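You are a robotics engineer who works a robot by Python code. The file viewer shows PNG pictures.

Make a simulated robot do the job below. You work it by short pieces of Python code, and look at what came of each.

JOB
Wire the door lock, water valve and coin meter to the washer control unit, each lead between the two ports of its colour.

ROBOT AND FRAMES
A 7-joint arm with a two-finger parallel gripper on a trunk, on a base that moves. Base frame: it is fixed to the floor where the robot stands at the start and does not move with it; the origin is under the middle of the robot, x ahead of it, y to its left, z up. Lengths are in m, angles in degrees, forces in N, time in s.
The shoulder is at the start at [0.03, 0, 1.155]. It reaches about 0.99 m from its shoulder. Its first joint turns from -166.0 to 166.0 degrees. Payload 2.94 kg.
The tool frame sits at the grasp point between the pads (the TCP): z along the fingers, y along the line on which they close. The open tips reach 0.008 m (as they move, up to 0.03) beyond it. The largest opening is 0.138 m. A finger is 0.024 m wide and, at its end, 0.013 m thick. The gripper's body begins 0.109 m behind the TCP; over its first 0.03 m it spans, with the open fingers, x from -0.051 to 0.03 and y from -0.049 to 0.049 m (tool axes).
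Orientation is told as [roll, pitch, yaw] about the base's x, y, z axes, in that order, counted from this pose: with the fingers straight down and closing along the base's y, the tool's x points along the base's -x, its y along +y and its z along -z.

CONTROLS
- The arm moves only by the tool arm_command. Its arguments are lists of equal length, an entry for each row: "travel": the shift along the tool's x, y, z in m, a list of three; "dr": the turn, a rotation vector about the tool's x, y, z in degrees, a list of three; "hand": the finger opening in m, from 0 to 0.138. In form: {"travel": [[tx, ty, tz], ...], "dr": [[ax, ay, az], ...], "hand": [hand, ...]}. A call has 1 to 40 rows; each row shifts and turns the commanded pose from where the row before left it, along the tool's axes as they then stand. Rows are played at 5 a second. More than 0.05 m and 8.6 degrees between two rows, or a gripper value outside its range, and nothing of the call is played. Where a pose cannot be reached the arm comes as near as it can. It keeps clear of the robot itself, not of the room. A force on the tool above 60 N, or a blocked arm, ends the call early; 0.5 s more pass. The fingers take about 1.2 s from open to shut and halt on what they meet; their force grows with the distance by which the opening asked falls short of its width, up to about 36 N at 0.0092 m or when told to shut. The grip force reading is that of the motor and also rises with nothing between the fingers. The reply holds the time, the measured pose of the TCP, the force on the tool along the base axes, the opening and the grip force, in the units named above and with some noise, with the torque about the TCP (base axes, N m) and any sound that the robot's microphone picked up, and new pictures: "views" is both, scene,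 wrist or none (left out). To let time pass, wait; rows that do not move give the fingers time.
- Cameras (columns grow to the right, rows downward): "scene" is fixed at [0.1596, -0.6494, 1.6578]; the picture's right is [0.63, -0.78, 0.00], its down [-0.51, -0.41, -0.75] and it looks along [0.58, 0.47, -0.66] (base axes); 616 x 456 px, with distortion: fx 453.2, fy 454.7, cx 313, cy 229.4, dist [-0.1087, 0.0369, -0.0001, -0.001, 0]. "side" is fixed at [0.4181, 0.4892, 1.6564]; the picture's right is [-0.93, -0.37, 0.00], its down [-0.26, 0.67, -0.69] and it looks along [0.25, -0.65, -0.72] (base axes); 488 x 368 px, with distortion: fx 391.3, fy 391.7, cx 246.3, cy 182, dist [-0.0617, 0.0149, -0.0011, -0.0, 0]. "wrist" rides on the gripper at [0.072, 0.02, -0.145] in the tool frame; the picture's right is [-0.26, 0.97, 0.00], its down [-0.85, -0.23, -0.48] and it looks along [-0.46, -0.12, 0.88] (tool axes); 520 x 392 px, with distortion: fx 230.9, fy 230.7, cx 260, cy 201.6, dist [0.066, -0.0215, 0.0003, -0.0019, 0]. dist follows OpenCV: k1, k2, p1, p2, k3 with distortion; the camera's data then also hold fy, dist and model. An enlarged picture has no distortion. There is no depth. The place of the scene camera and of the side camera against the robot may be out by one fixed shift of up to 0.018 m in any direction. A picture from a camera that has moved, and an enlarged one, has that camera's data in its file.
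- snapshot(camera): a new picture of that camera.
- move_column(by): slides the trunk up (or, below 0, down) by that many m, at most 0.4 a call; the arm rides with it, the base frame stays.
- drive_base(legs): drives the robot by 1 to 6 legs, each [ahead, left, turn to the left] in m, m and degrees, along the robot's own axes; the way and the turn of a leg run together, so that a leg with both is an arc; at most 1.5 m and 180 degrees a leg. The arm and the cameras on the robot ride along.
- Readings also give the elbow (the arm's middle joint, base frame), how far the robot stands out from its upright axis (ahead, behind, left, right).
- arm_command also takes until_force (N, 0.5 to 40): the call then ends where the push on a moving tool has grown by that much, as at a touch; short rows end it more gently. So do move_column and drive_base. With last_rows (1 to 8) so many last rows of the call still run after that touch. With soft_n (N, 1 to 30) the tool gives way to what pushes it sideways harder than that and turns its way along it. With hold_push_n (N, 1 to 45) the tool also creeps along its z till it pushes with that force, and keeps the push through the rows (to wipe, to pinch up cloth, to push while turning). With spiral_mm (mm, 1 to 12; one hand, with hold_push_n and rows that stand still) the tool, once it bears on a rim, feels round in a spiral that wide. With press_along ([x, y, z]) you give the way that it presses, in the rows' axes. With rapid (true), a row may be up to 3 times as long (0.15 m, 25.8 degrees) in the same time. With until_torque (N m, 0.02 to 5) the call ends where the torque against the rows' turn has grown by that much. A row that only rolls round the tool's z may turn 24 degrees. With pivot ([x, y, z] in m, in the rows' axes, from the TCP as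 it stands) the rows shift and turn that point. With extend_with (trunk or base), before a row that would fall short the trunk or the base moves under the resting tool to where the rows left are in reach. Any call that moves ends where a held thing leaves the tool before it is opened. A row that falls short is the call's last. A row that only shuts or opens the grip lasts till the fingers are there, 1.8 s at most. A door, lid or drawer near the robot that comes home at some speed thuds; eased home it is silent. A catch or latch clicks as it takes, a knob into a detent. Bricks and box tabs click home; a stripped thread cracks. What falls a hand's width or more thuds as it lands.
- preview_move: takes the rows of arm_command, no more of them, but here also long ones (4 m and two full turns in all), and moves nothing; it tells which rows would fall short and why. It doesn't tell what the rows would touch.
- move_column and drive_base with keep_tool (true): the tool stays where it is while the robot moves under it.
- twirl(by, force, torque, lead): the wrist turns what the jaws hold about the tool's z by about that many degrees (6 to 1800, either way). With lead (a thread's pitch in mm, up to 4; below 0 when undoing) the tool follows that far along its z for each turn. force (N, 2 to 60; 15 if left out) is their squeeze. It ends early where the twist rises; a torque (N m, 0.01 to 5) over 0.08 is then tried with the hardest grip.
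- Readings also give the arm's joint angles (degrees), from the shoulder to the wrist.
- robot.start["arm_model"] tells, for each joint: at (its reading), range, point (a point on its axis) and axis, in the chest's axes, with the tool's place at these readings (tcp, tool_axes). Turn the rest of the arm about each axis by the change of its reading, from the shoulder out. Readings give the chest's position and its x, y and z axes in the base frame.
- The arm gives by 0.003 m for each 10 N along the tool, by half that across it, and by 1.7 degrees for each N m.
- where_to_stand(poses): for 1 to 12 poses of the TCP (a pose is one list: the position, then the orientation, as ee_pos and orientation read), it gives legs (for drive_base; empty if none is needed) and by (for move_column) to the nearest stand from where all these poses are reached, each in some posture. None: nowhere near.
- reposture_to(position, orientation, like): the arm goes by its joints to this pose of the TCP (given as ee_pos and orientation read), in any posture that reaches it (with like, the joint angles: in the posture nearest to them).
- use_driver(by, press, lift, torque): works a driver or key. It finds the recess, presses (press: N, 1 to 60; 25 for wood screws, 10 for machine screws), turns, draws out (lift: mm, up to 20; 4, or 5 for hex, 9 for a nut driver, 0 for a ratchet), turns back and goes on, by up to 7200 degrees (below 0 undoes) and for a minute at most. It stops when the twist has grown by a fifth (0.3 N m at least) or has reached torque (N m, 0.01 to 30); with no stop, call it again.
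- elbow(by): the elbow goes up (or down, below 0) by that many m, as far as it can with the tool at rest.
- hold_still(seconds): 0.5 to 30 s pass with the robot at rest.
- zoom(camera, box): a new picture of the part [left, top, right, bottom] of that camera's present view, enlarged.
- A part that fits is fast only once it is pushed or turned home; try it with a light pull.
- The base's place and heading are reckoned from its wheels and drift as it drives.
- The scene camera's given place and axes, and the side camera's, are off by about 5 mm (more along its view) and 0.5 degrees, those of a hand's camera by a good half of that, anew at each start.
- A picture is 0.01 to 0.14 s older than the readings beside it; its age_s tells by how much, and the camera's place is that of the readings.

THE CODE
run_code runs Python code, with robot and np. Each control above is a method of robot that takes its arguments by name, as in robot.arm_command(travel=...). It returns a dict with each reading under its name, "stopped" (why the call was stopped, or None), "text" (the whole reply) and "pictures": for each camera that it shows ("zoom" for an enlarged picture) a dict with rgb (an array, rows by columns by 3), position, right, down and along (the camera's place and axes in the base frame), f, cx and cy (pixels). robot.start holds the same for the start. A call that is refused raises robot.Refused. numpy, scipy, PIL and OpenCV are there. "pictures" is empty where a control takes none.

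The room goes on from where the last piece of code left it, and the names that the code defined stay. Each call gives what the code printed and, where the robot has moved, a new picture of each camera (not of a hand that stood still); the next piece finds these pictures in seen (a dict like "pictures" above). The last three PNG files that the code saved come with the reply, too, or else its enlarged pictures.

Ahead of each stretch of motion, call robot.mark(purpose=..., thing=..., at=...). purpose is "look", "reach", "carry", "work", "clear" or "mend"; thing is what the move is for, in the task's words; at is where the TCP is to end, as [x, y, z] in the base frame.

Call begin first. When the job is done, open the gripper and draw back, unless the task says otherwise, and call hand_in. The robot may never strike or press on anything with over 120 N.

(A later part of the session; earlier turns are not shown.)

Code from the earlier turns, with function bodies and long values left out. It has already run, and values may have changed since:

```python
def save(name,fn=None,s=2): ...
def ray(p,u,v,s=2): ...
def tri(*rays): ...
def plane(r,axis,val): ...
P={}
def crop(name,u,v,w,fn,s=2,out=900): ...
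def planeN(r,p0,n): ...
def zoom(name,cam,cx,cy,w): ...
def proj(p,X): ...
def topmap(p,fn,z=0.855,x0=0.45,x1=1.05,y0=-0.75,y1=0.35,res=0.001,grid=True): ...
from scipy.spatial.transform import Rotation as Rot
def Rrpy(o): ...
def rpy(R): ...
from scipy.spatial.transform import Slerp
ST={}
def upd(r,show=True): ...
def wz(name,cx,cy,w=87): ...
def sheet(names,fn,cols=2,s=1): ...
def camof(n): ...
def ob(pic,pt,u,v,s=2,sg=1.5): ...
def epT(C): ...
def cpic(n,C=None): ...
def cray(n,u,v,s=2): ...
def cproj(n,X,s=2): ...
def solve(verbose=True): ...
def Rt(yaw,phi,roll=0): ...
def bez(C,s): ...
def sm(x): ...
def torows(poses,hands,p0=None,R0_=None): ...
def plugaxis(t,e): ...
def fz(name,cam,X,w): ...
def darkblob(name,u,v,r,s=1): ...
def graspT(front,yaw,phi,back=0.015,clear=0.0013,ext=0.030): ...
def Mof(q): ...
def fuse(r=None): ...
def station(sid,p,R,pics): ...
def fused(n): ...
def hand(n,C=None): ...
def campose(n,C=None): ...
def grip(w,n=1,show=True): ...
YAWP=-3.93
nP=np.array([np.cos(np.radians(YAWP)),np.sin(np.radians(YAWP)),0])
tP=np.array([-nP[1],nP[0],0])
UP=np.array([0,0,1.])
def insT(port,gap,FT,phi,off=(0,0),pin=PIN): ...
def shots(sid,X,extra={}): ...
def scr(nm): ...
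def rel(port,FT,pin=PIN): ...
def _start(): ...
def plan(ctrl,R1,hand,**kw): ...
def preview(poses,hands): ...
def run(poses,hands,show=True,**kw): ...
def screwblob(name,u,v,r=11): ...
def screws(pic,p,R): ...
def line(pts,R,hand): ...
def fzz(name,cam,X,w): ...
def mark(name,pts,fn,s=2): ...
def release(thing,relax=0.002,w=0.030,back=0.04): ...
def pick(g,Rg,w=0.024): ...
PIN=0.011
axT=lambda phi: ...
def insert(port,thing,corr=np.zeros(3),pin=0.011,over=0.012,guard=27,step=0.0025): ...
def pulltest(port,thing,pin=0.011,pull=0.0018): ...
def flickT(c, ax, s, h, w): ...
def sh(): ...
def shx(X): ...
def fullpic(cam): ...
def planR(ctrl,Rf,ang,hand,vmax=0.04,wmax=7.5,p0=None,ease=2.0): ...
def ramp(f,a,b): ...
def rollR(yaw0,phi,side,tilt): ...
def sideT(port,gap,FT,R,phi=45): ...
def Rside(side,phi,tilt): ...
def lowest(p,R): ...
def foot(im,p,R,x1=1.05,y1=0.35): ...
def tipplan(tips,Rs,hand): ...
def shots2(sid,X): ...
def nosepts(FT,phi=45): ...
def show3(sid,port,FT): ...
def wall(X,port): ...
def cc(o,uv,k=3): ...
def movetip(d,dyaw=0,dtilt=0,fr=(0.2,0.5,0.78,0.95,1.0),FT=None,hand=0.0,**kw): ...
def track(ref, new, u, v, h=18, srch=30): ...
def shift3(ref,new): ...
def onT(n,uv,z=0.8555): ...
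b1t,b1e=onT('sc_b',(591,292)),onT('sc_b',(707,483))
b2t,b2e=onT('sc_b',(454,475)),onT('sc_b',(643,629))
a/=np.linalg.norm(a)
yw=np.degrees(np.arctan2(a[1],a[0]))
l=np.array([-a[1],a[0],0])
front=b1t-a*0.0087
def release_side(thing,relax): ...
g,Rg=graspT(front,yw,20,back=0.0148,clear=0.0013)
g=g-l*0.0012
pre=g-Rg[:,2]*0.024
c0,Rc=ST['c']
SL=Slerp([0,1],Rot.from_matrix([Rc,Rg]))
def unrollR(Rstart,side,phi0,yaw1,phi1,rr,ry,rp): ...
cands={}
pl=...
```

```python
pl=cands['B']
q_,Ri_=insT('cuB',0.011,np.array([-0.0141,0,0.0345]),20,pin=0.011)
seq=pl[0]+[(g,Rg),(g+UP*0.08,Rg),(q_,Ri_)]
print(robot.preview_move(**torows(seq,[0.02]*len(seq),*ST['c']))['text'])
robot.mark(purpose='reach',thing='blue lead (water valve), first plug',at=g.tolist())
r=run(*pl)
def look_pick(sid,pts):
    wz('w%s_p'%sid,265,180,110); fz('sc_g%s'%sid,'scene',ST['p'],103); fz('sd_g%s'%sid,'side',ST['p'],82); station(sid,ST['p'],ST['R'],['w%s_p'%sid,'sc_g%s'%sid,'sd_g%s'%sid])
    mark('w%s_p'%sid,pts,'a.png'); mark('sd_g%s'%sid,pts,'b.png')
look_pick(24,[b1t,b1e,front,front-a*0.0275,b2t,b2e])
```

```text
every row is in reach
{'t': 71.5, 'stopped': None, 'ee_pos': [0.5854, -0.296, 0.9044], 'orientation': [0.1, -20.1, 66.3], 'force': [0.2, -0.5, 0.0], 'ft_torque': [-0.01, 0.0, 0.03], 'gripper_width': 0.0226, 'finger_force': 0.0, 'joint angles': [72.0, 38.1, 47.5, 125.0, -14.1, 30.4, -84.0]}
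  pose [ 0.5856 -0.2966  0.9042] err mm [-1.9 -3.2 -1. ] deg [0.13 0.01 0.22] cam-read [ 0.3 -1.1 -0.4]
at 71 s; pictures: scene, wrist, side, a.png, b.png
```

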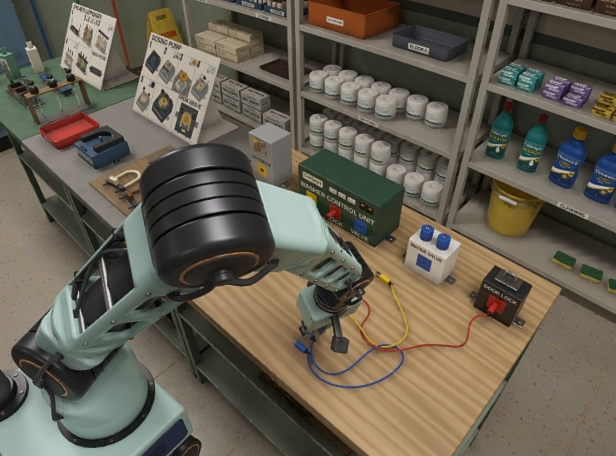

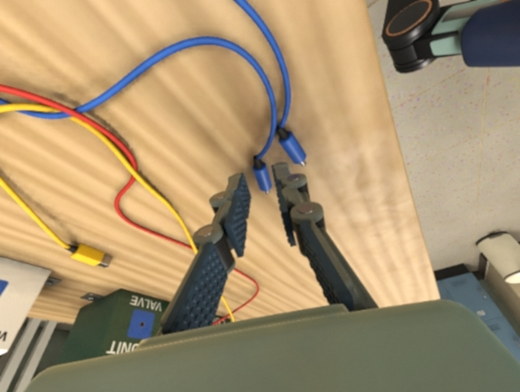

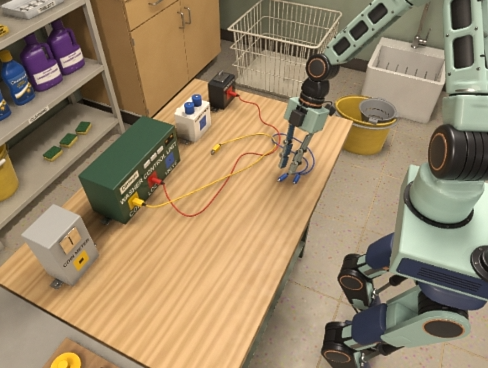

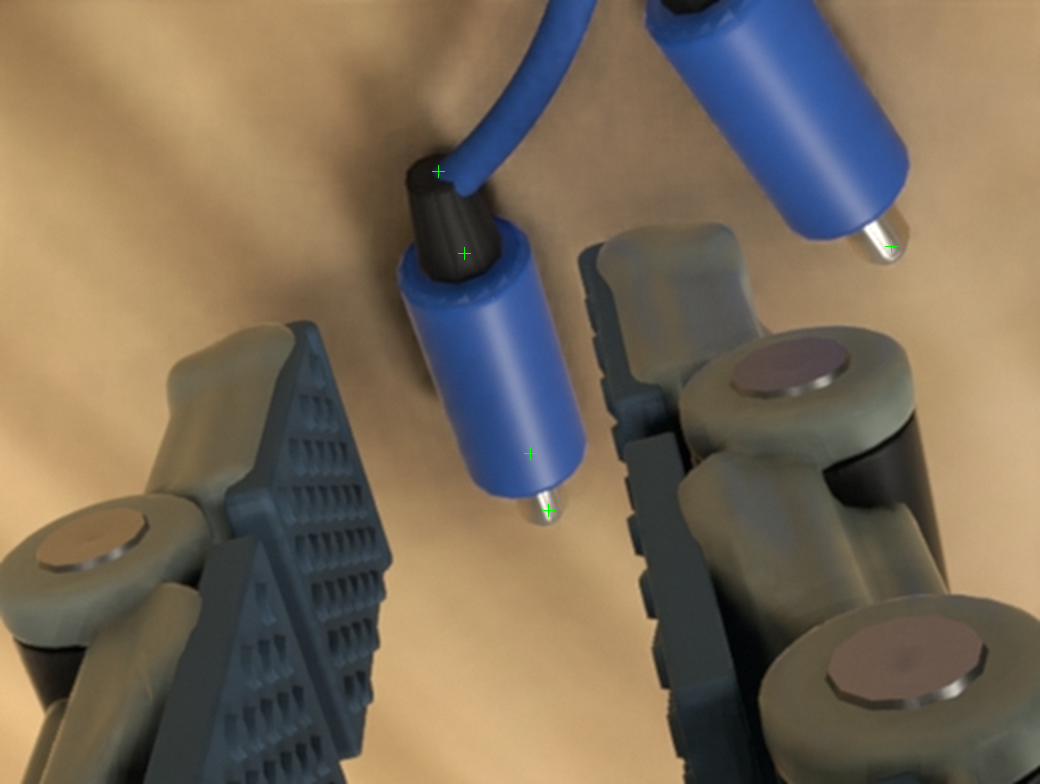

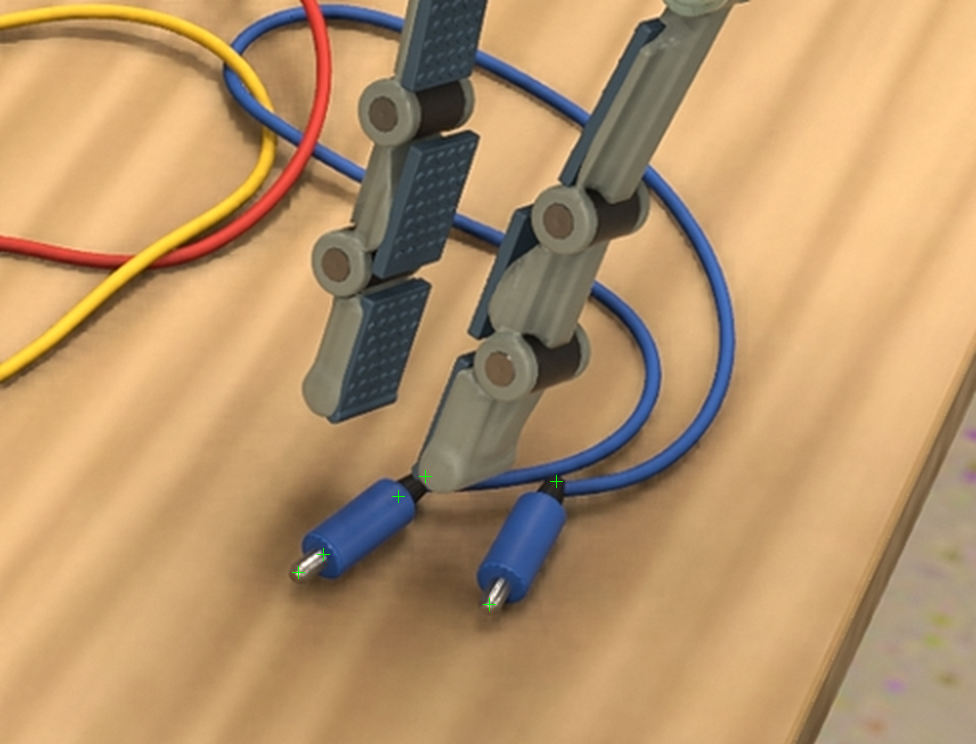

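```python
ST['c']=(ST['c'][0]+np.array([-0.0006,-0.0014,-0.0003]),ST['c'][1])
g=g+l*0.0008
c0=ST['c'][0]
r=run([(c0+(g-c0)*s,Rg) for s in (0.3,0.7,0.93,1.0)],[0.023]*4)
e=ST['p']-g; print('along',e@a*1e3,'left',e@l*1e3,'z',e[2]*1e3)
corr=-e*(np.abs(e)>0.0012)*0.7; c1=ST['c'][0]+corr
r=run([(c1,Rg)]*3,[0.019,0,0]); ST['c']=(ST['c'][0]-corr,ST['c'][1])
wz('w25_p',265,185,90); fz('sd_g25','side',ST['p'],82); station(25,ST['p'],ST['R'],['w25_p','sd_g25']); save('w25_p','a.png'); save('sd_g25','b.png')
print(ST['R'].T@(front-ST['p']))
```

```text
{'t': 72.7, 'stopped': None, 'ee_pos': [0.5901, -0.2854, 0.8822], 'orientation': [0.1, -20.1, 66.3], 'force': [1.2, -1.0, -0.4], 'ft_torque': [-0.02, 0.01, 0.0], 'gripper_width': 0.0226, 'finger_force': 0.0, 'joint angles': [67.8, 40.5, 44.3, 125.3, -15.9, 26.7, -81.9]}
  pose [ 0.5904 -0.2855  0.8823] err mm [ 0.2  0.1 -0.3] deg [0.09 0.03 0.23] cam-read [ 0.4 -0.2  0.1]
along 0.16733216106110776 left -0.19393802150616918 z -0.3293997920950087
{'t': 73.6, 'stopped': None, 'ee_pos': [0.5902, -0.2854, 0.8822], 'orientation': [0.1, -20.1, 66.3], 'force': [-0.5, 0.7, 0.0], 'ft_torque': [-0.06, 0.01, 0.0], 'gripper_width': 0.0127, 'finger_force': 35.9, 'joint angles': [67.7, 40.5, 44.3, 125.3, -15.9, 26.6, -81.9]}
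  pose [ 0.5905 -0.2856  0.8822] err mm [ 0.4  0.  -0.4] deg [0.08 0.03 0.23] cam-read [ 0.5 -0.3 -0. ]
  >> ['mean force: [-0.02, 0.19, 0.18]']
[-0.014248    0.00059777  0.03362728]
at 74 s; pictures: scene, wrist, side, a.png, b.png
```

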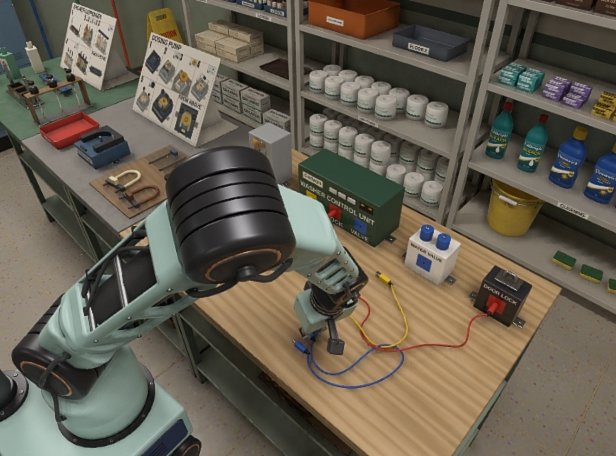

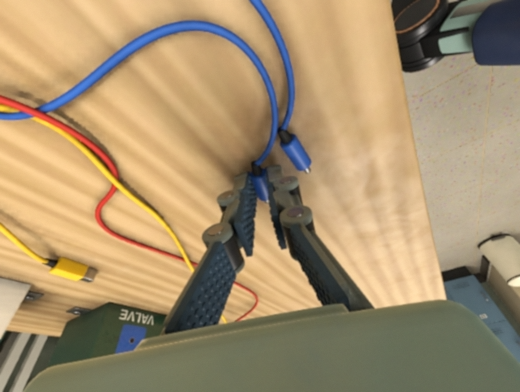

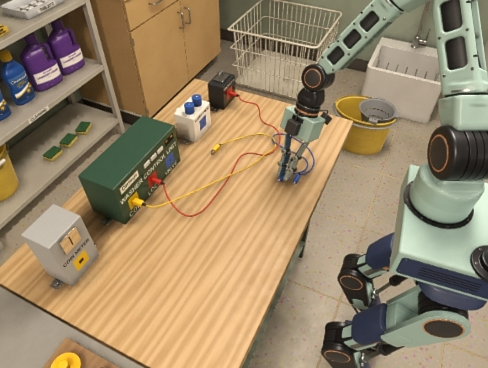

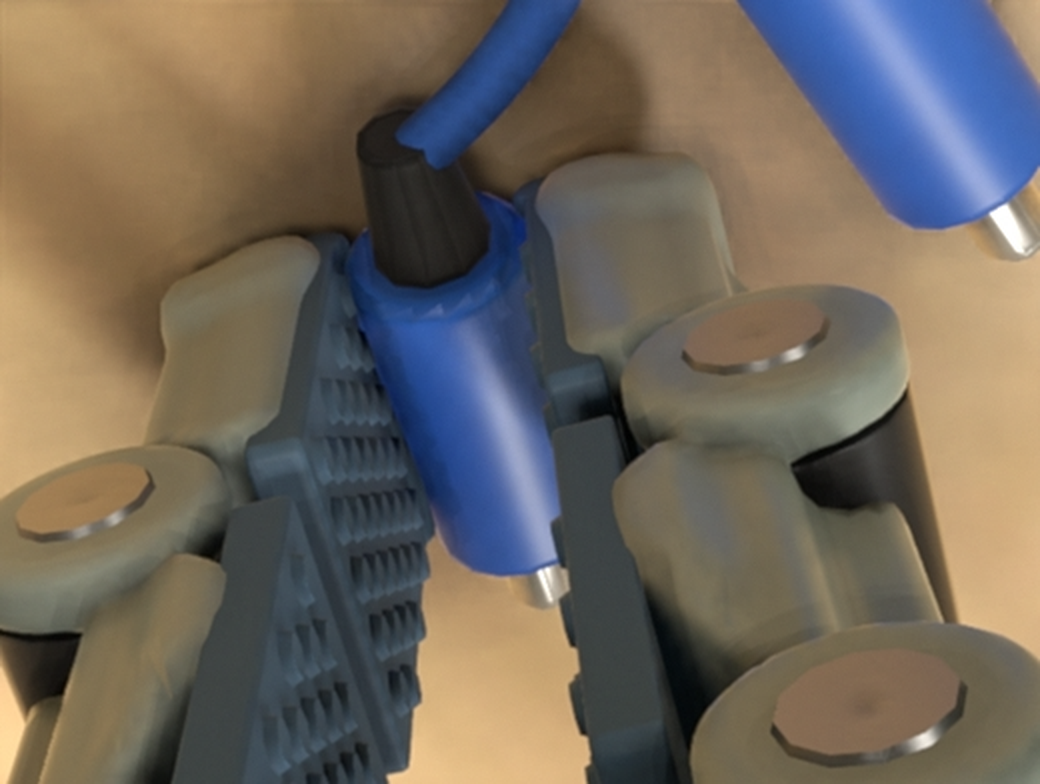

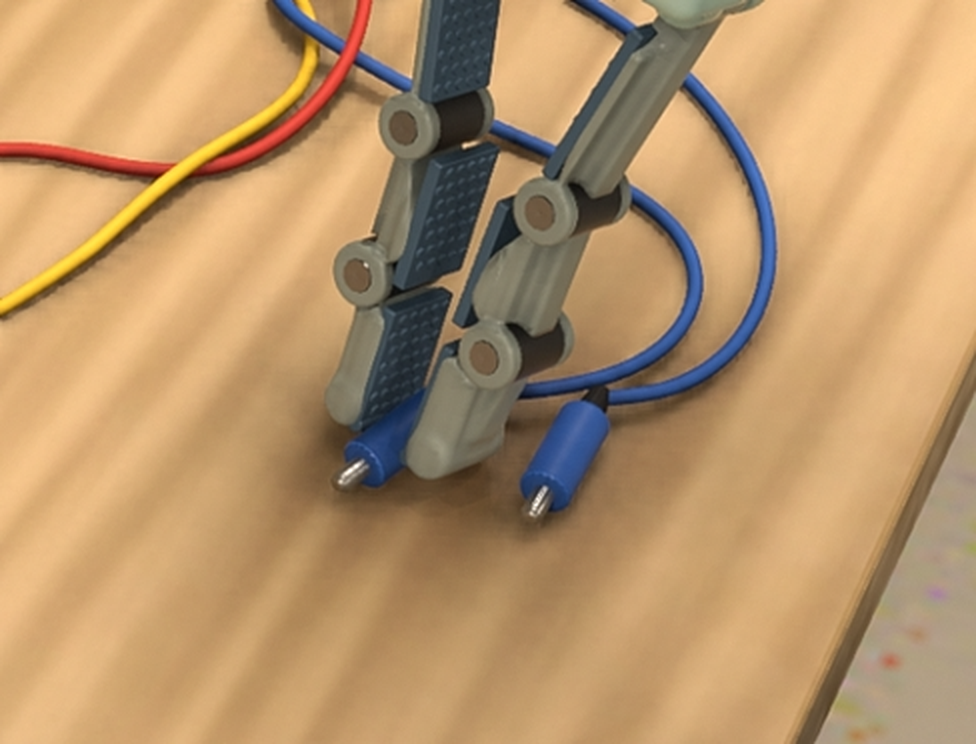

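```python
def inhand(pic,uv_rear):
    X=plane(cray(pic,*uv_rear),2,0.8555); p,R=hand(pic); x=R.T@(X-p); x[1]=0; return x+axT(-rpy(R)[1])*0.0275
print(inhand('w10_p',(435,232)))
FT=inhand('w25_p',(437,243)); PHI=20.05; print(FT)
q,Ri=insT('cuB',0.011,FT,PHI,pin=PIN); c0=ST['c'][0]
pl=plan([c0+[0,0.01,0.09],[0.68,-0.15,0.96],q-nP*0.08+tP*0.01,q],Ri,0.0,rs=(0.06,0.8),vmax=0.032)
preview(*pl)
robot.mark(purpose='carry',thing='blue lead, first plug, to the control unit VALVE port',at=q.tolist())
r=run(*pl); rel('cuB',FT,PIN)
def look_ins(sid,port,FT):
    wz('w%s_p'%sid,265,195,90); fz('sc_g%s'%sid,'scene',P[port]+[-0.02,0,0.02],103); fz('sd_g%s'%sid,'side',P[port]+[-0.02,0,0.02],82)
    station(sid,ST['p'],ST['R'],['w%s_p'%sid,'sc_g%s'%sid,'sd_g%s'%sid])
    W=lambda x: ST['p']+ST['R']@x
    pts=[P[port],W(FT+axT(PHI)*PIN),W(FT-axT(PHI)*0.0375)]
    ring=[P[port]+(tP*np.cos(t)+UP*np.sin(t))*0.0038 for t in np.arange(8)*np.pi/4]
    mark('w%s_p'%sid,pts+ring,'a.png')
    mark('sc_g%s'%sid,pts+[W(scr('-'+k)) for k in('tr','tf','br','bf')],'b.png'); mark('sd_g%s'%sid,pts+[W(scr('+'+k)) for k in('tr','tf','br','bf')],'c.png')
look_ins(26,'cuB',FT)
```

```text
[-0.01418248  0.          0.03475945]
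[-0.01462151  0.          0.0337637 ]
every row is in reach
{'t': 77.0, 'stopped': None, 'ee_pos': [0.8599, -0.1825, 0.9184], 'orientation': [0.4, -20.1, -4.1], 'force': [0.0, -0.4, 0.0], 'ft_torque': [-0.02, 0.04, -0.04], 'gripper_width': 0.0127, 'finger_force': 35.7, 'joint angles': [0.0, 43.8, -0.4, 89.7, -2.0, 26.4, 6.1]}
  pose [ 0.8597 -0.183   0.9181] err mm [ 0.5 -0.5 -2. ] deg [ 0.32 -0.06 -0.04] cam-read [-0.4 -0.9 -0.5]
tip vs port mm: along -10.5 left -0.3 up -1.9  axis yaw -0.04 pitch 0.04 roll 0.34
at 77 s; pictures: scene, wrist, side, a.png, b.png, c.png
```

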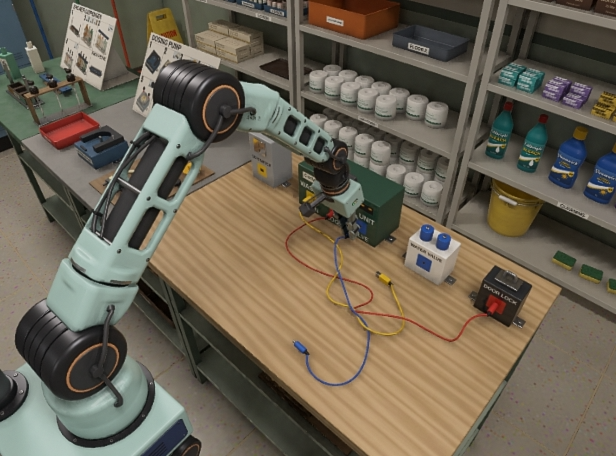

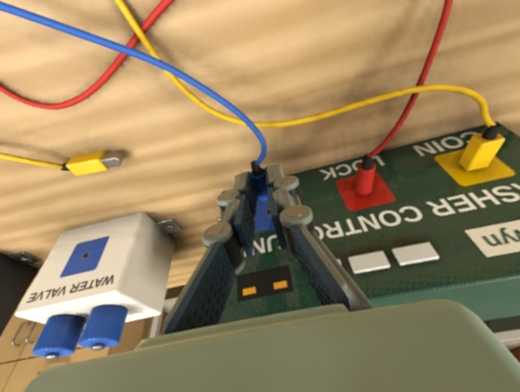

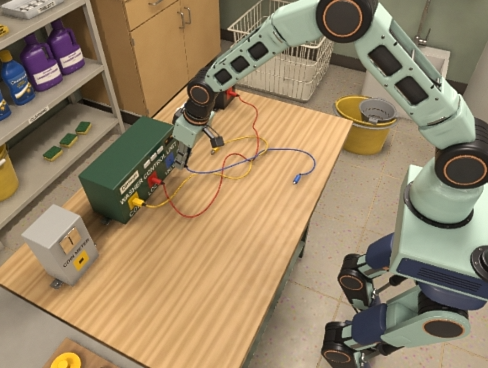

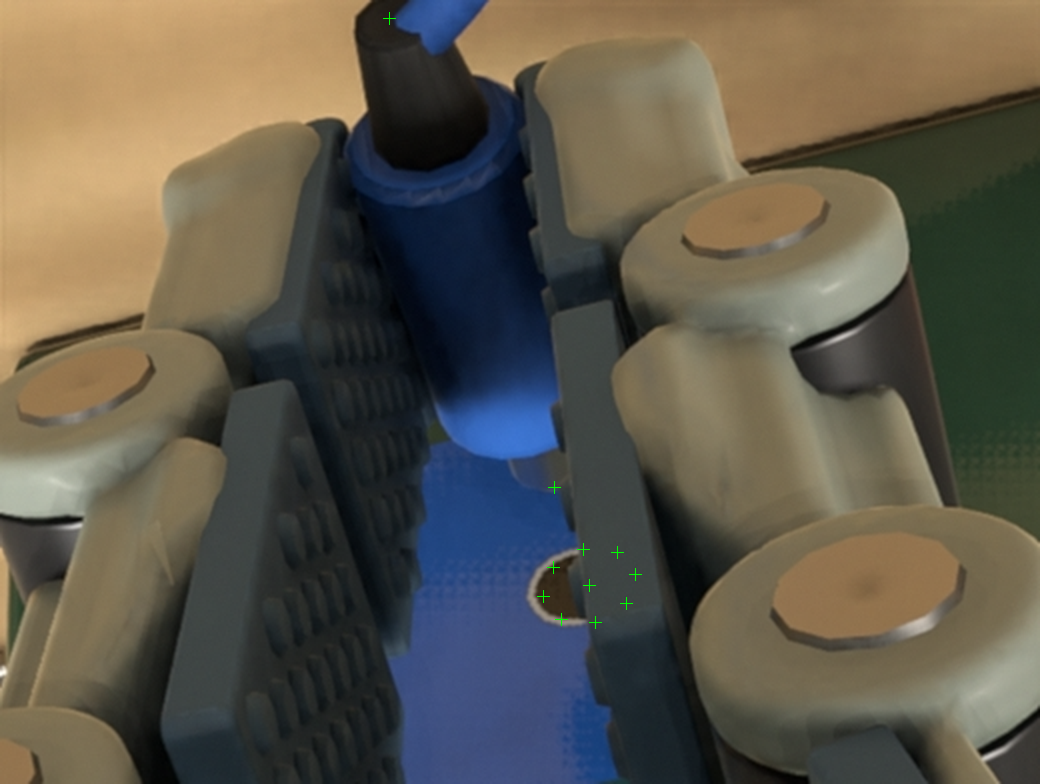

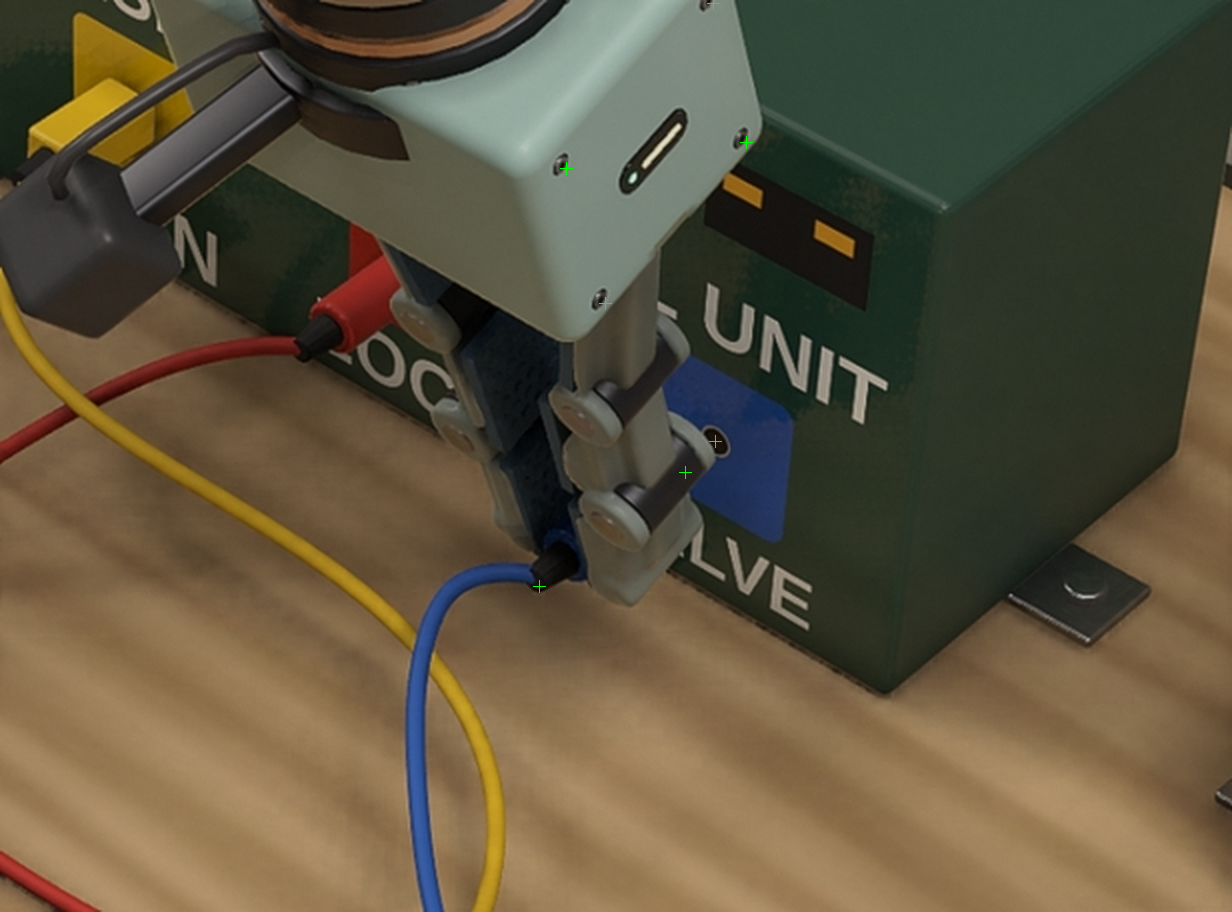

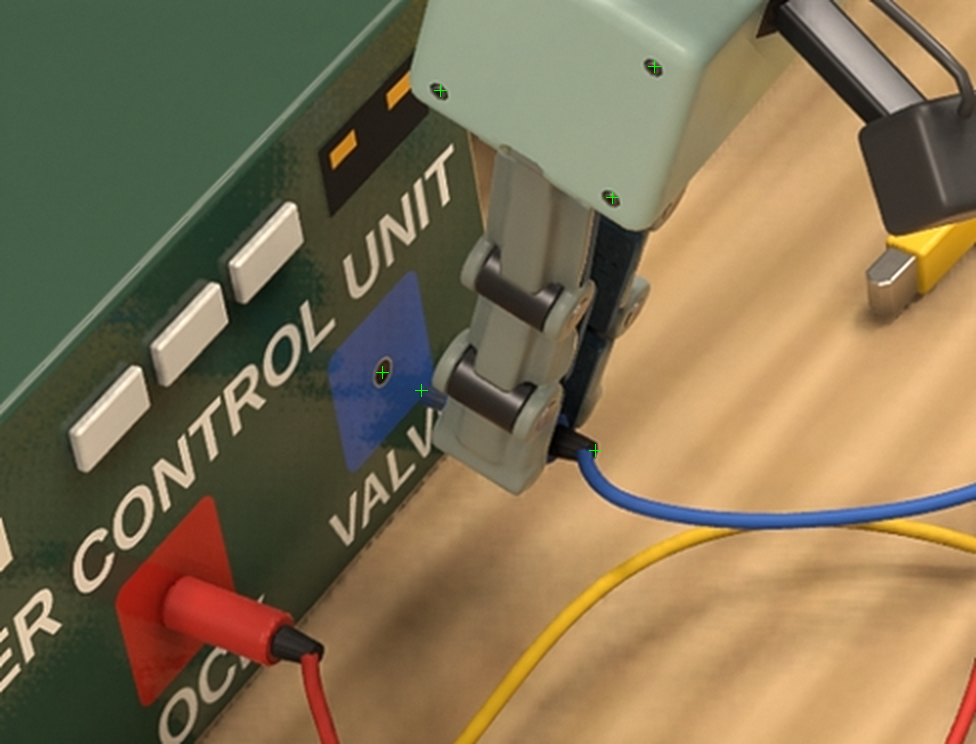

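```python
c0,Rc=ST['c']; t=c0+nP*0.0075+UP*0.0009-tP*0.0005
robot.mark(purpose='work',thing='blue lead, first plug, into the control unit VALVE port',at=(c0+nP*0.022).tolist())
r=run(*line([c0+(t-c0)*s for s in(0.4,0.8,1)],Rc,0.0)); rel('cuB',FT,PIN)
look_ins(27,'cuB',FT)
```

```text
{'t': 77.9, 'stopped': None, 'ee_pos': [0.8685, -0.1816, 0.9191], 'orientation': [0.4, -20.1, -4.0], 'force': [0.4, 0.2, 0.0], 'ft_torque': [0.02, 0.01, 0.0], 'gripper_width': 0.0127, 'finger_force': 35.7, 'joint angles': [-0.1, 44.7, -0.3, 87.7, -2.0, 27.6, 6.1]}
  pose [ 0.8678 -0.1818  0.9193] err mm [ 1.2  1.8 -1.6] deg [ 0.3  -0.06 -0.03] cam-read [-1.1 -0.3  0.4]
tip vs port mm: along -2.4 left 1.5 up -0.7  axis yaw -0.03 pitch 0.04 roll 0.32
at 78 s; pictures: scene, wrist, side, a.png, b.png, c.png
```

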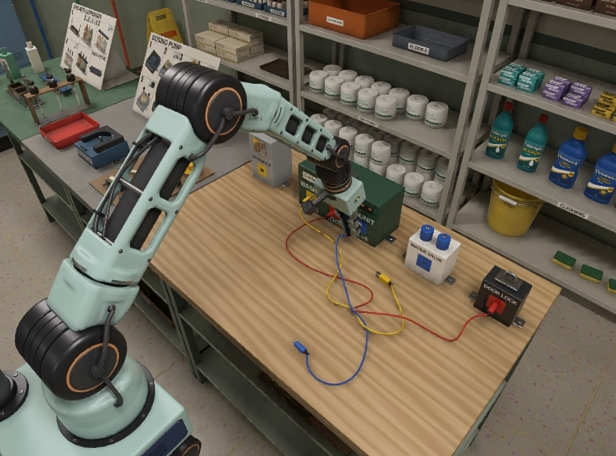

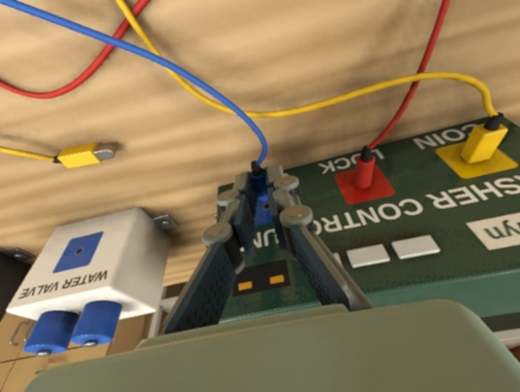

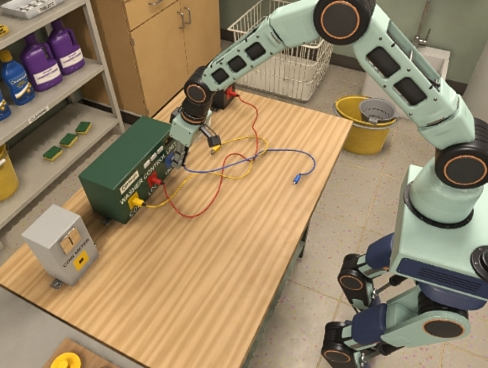

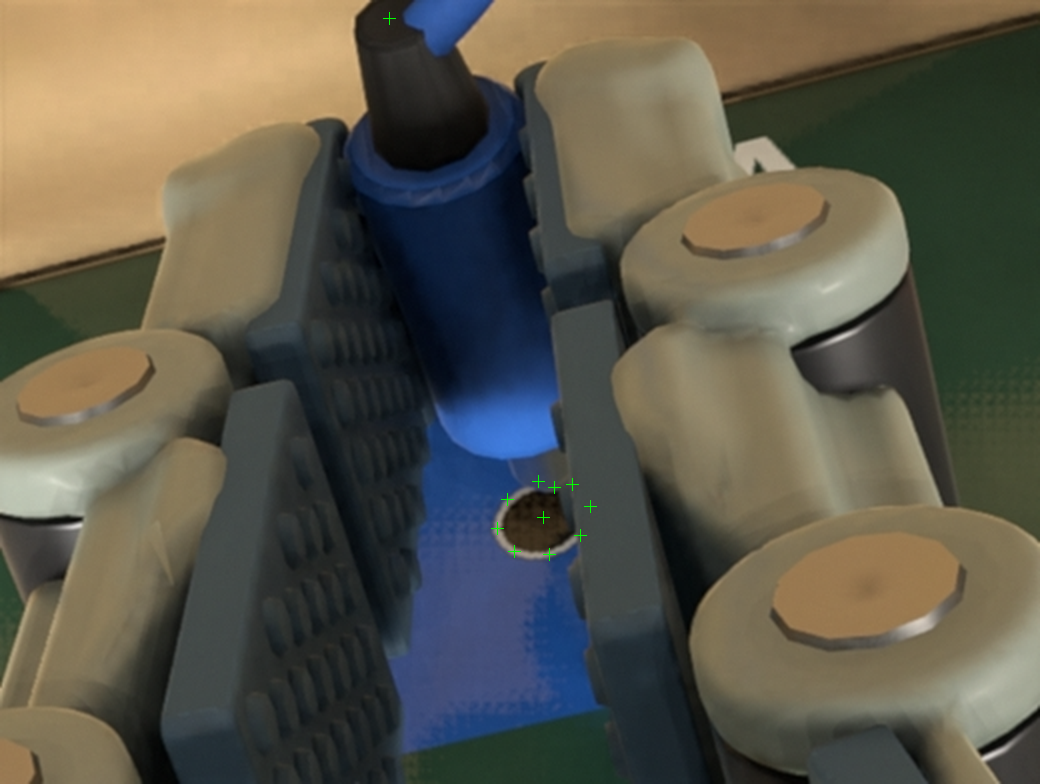

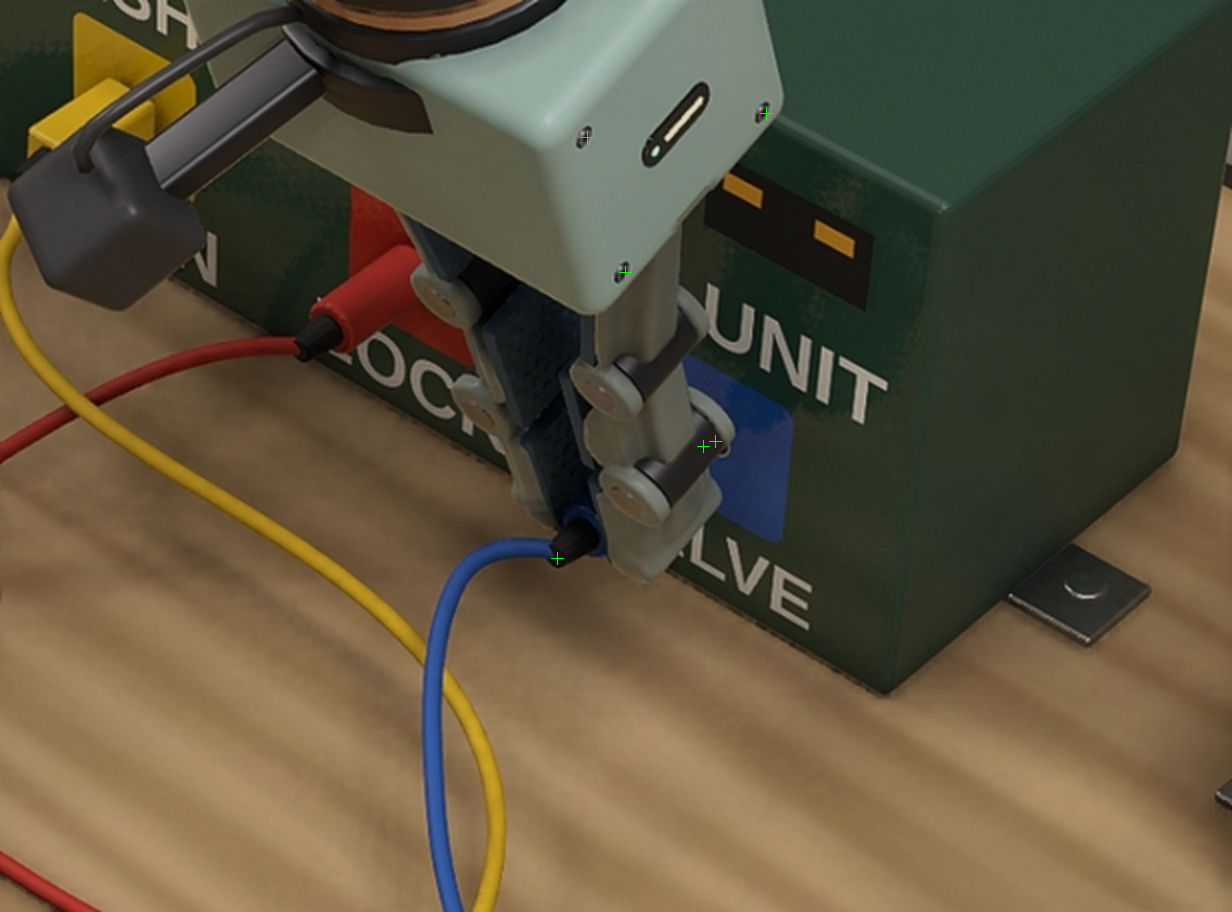

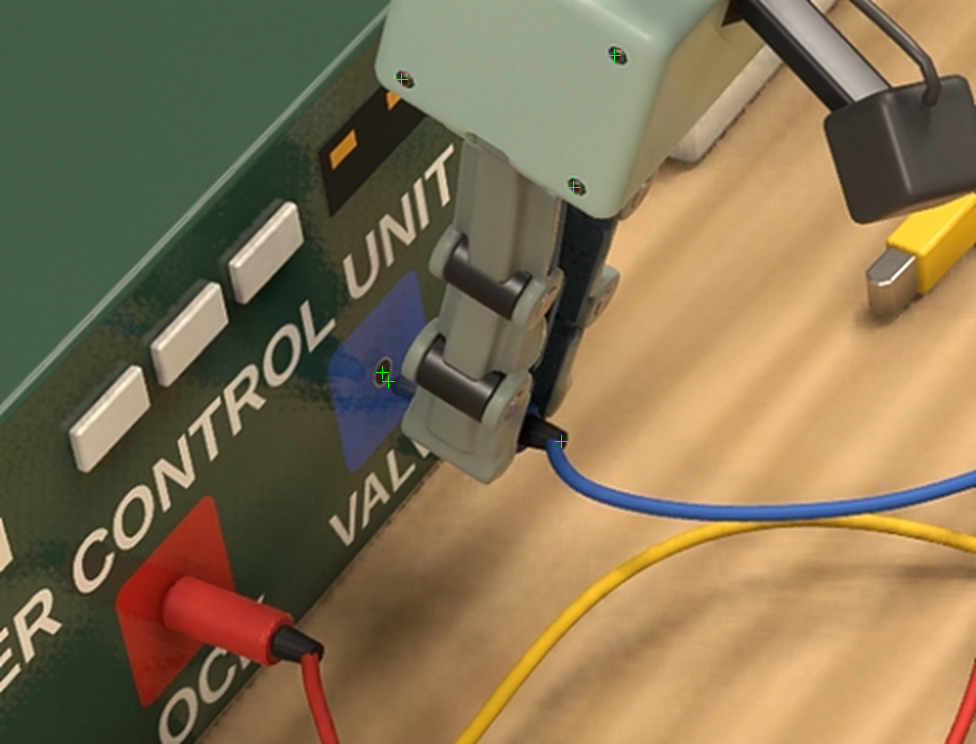

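```python
ST['c']=(ST['c'][0]+np.array([0.0008,0.0016,-0.0011]),ST['c'][1])
c0,Rc=ST['c']; base=c0-tP*0.0015+UP*0.0007
pts=[base]+[base+nP*s for s in (0.001,0.003,0.0055,0.008,0.011,0.014,0.017,0.020,0.023,0.026)]
r=run(*line(pts,Rc,0.0),until_force=28); d=rel('cuB',FT,PIN)
```

```text
{'t': 80.3, 'stopped': None, 'ee_pos': [0.881, -0.1845, 0.9202], 'orientation': [0.2, -18.6, -4.1], 'force': [-21.9, 0.1, 2.0], 'ft_torque': [0.0, 0.48, -0.03], 'gripper_width': 0.0127, 'finger_force': 35.8, 'joint angles': [0.3, 47.5, -0.2, 81.6, -1.9, 32.4, 5.8]}
  pose [ 0.8814 -0.1846  0.9207] err mm [-11.9   0.7   0.1] deg [ 0.3   1.42 -0.17] cam-read [ 0.7 -0.1  0.8]
  >> ['heard: snap']
tip vs port mm: along 10.6 left -0.5 up -0.3  axis yaw -0.16 pitch -1.44 roll 0.21
at 80 s; pictures: scene, wrist, side
```

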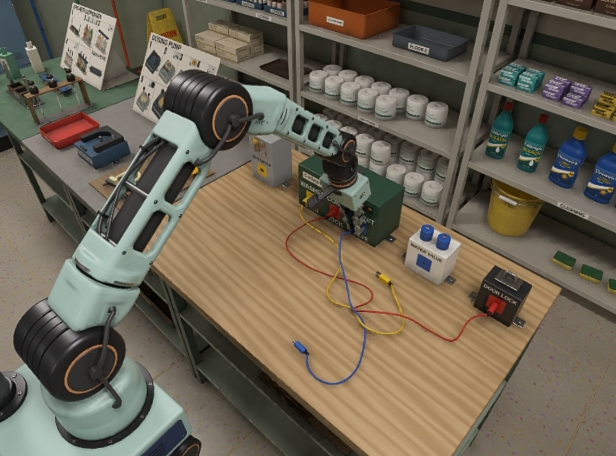

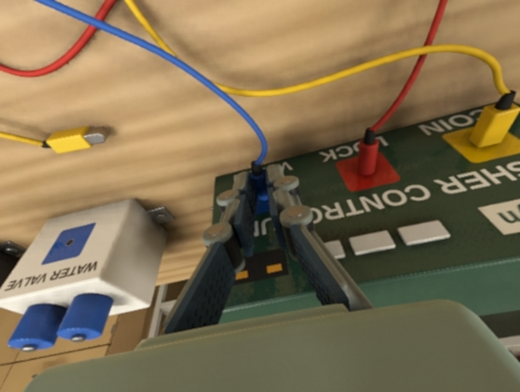

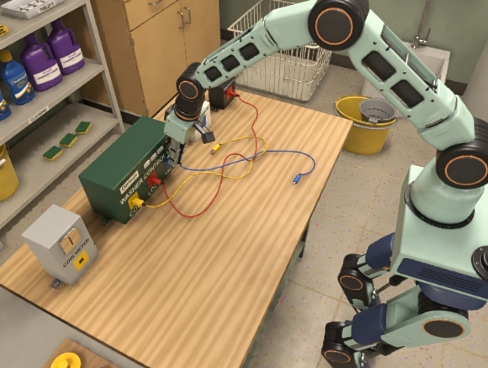

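```python
r,d=pulltest('cuB','blue lead, first plug',pull=0.0028)
topmap(fullpic('scene'),'a.png',z=0.851,x0=0.45,x1=0.95,y0=-0.62,y1=0.05,res=0.0006)
fzz('sc_k','scene',np.array([0.72,-0.33,0.853]),130); save('sc_k','b.png')
fzz('sc_b','scene',np.array([0.56,-0.28,0.855]),103); mark('sc_b',[b2t,b2e],'c.png')
```

```text
{'t': 81.6, 'stopped': None, 'ee_pos': [0.8811, -0.1845, 0.9206], 'orientation': [0.4, -20.6, -4.1], 'force': [5.5, -2.0, -2.8], 'ft_torque': [0.0, -0.06, -0.06], 'gripper_width': 0.0127, 'finger_force': 35.5, 'joint angles': [0.2, 46.0, -0.4, 85.0, -2.0, 28.4, 5.9]}
  pose [ 0.8804 -0.1849  0.9207] err mm [ 2.4 -0.7  0.1] deg [ 0.28 -0.49 -0.14] cam-read [-1.2 -0.6  0.1]
  >> ['mean force: [5.82, -1.17, -2.6]']
tip vs port mm: along 10.5 left -0.8 up 0.9  axis yaw -0.14 pitch 0.47 roll 0.34
at 82 s; pictures: scene, wrist, side, a.png, b.png, c.png
```

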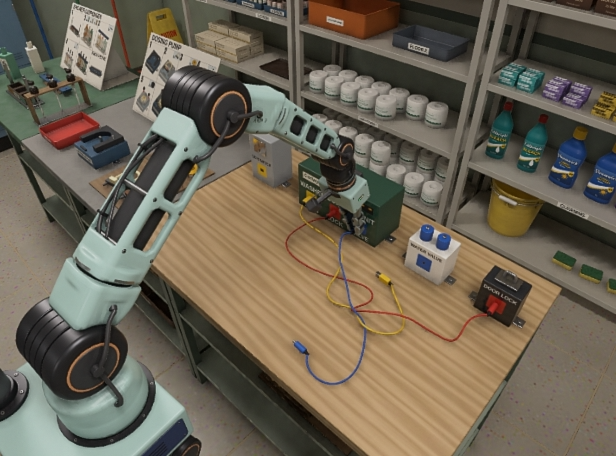

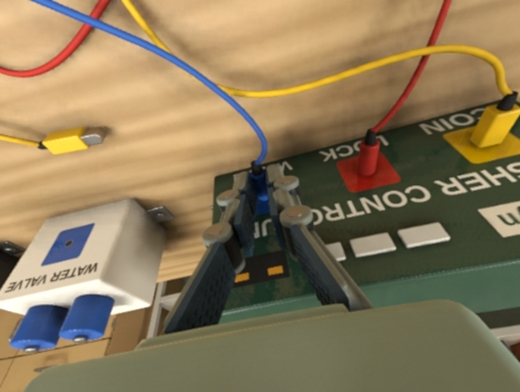

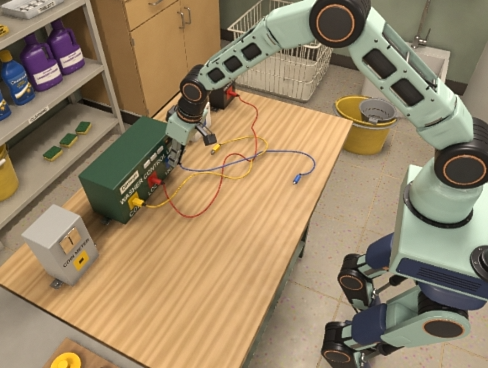

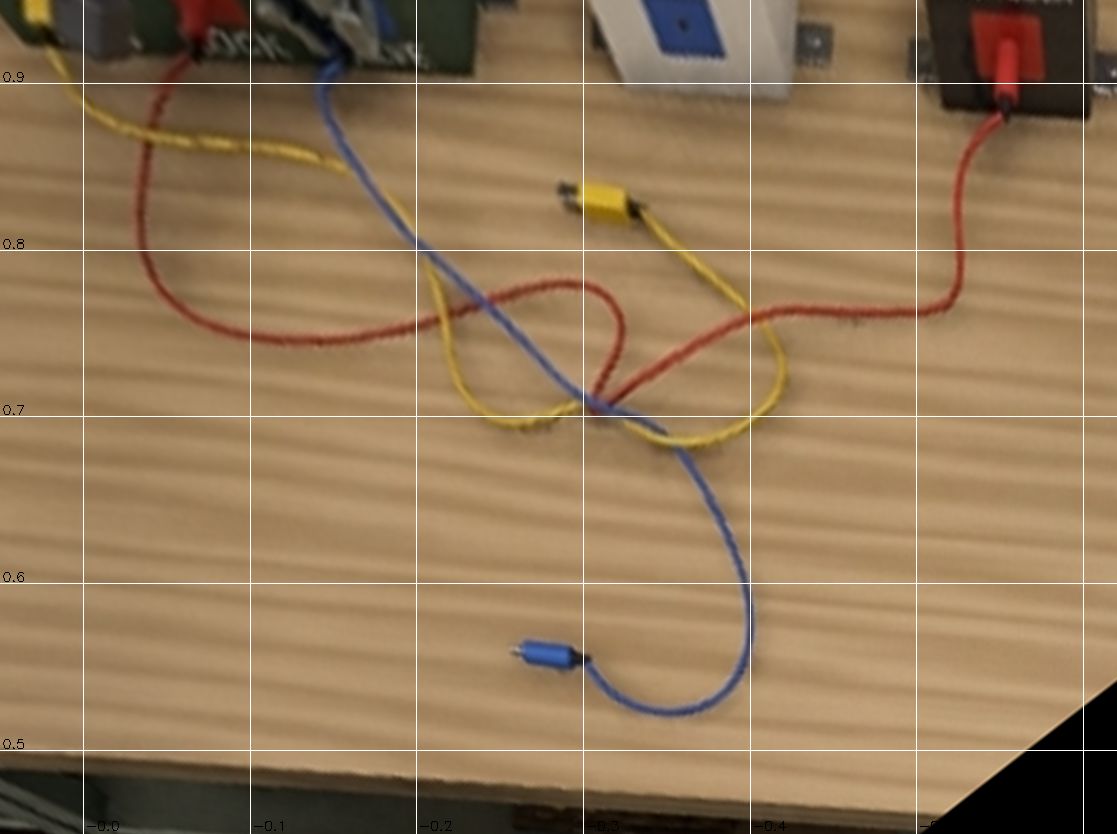

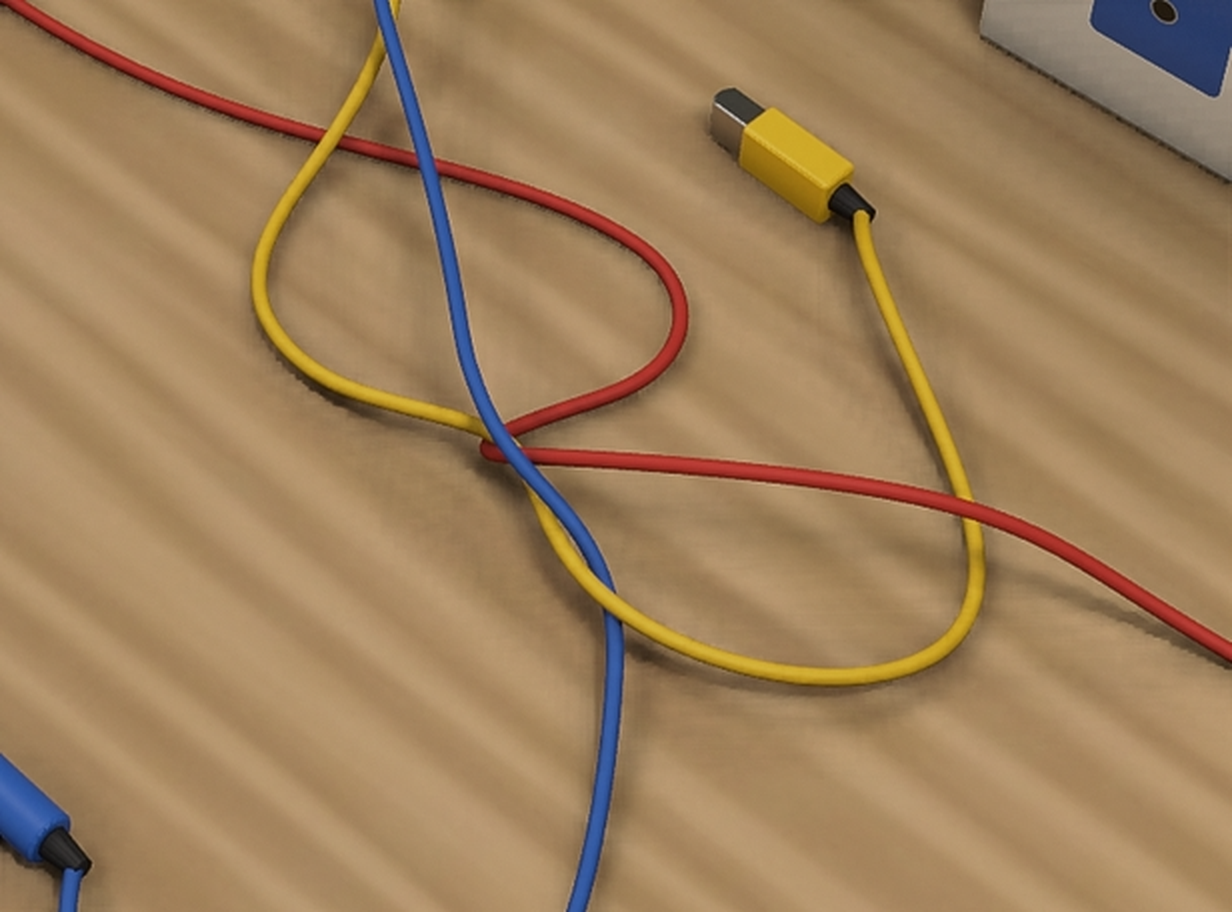

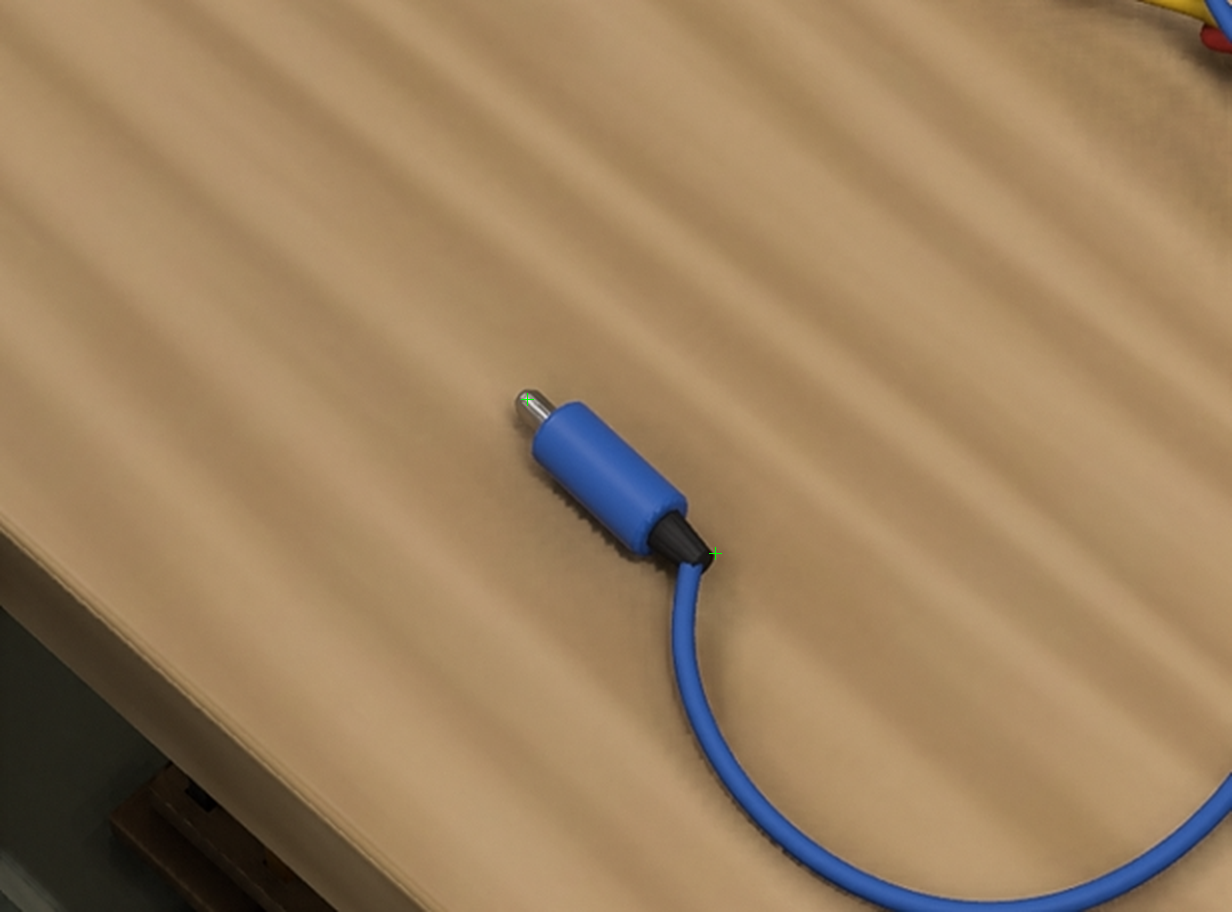

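```python
b2t,b2e=onT('sc_b',(525,400)),onT('sc_b',(704,561))
a=b2t-b2e; print(np.linalg.norm(a)); a/=np.linalg.norm(a); yw=np.degrees(np.arctan2(a[1],a[0])); l=np.array([-a[1],a[0],0]); front=b2t-a*0.0087; print(yw,front)
release('blue lead, first plug',relax=0.0024,w=0.028)
g,Rg=graspT(front,yw,20,back=0.0148,clear=0.0015); pre=g-Rg[:,2]*0.022
c0=ST['c'][0]
pl=plan([c0+[-0.06,0.0,0.04],pre-Rg[:,2]*0.10,pre],Rg,0.028,rs=(0.05,0.85)); preview(*pl)
robot.mark(purpose='reach',thing='blue lead (water valve), second plug',at=g.tolist())
r=run(*pl)
look_pick(28,[b2t,b2e,front,front-a*0.0275])
```

```text
0.045773347559689134
83.23961205725243 [ 0.55660126 -0.26938793  0.8555    ]
{'t': 83.3, 'stopped': None, 'ee_pos': [0.8596, -0.1822, 0.9545], 'orientation': [0.0, -20.3, -3.5], 'force': [0.4, 0.1, 1.2], 'ft_torque': [0.0, 0.03, -0.02], 'gripper_width': 0.0276, 'finger_force': 0.0, 'joint angles': [-0.2, 40.1, -0.5, 89.5, -2.2, 30.1, 5.8]}
  pose [ 0.8589 -0.1819  0.9545] err mm [-0.1  1.   0.1] deg [-0.08 -0.3   0.37] cam-read [-1.2  0.5 -0. ]
every row is in reach
{'t': 86.9, 'stopped': None, 'ee_pos': [0.5541, -0.3042, 0.9039], 'orientation': [0.0, -20.5, 83.1], 'force': [-1.0, -0.1, 0.0], 'ft_torque': [0.0, 0.02, -0.05], 'gripper_width': 0.0276, 'finger_force': 0.1, 'joint angles': [68.5, 35.3, 40.2, 124.5, -5.6, 36.1, -109.9]}
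  pose [ 0.5541 -0.3031  0.9036] err mm [ 1.3 -1.3  0.1] deg [ 0.45 -0.17 -0.16] cam-read [-0.1  1.9 -0.5]
at 87 s; pictures: scene, wrist, side, a.png, b.png
```

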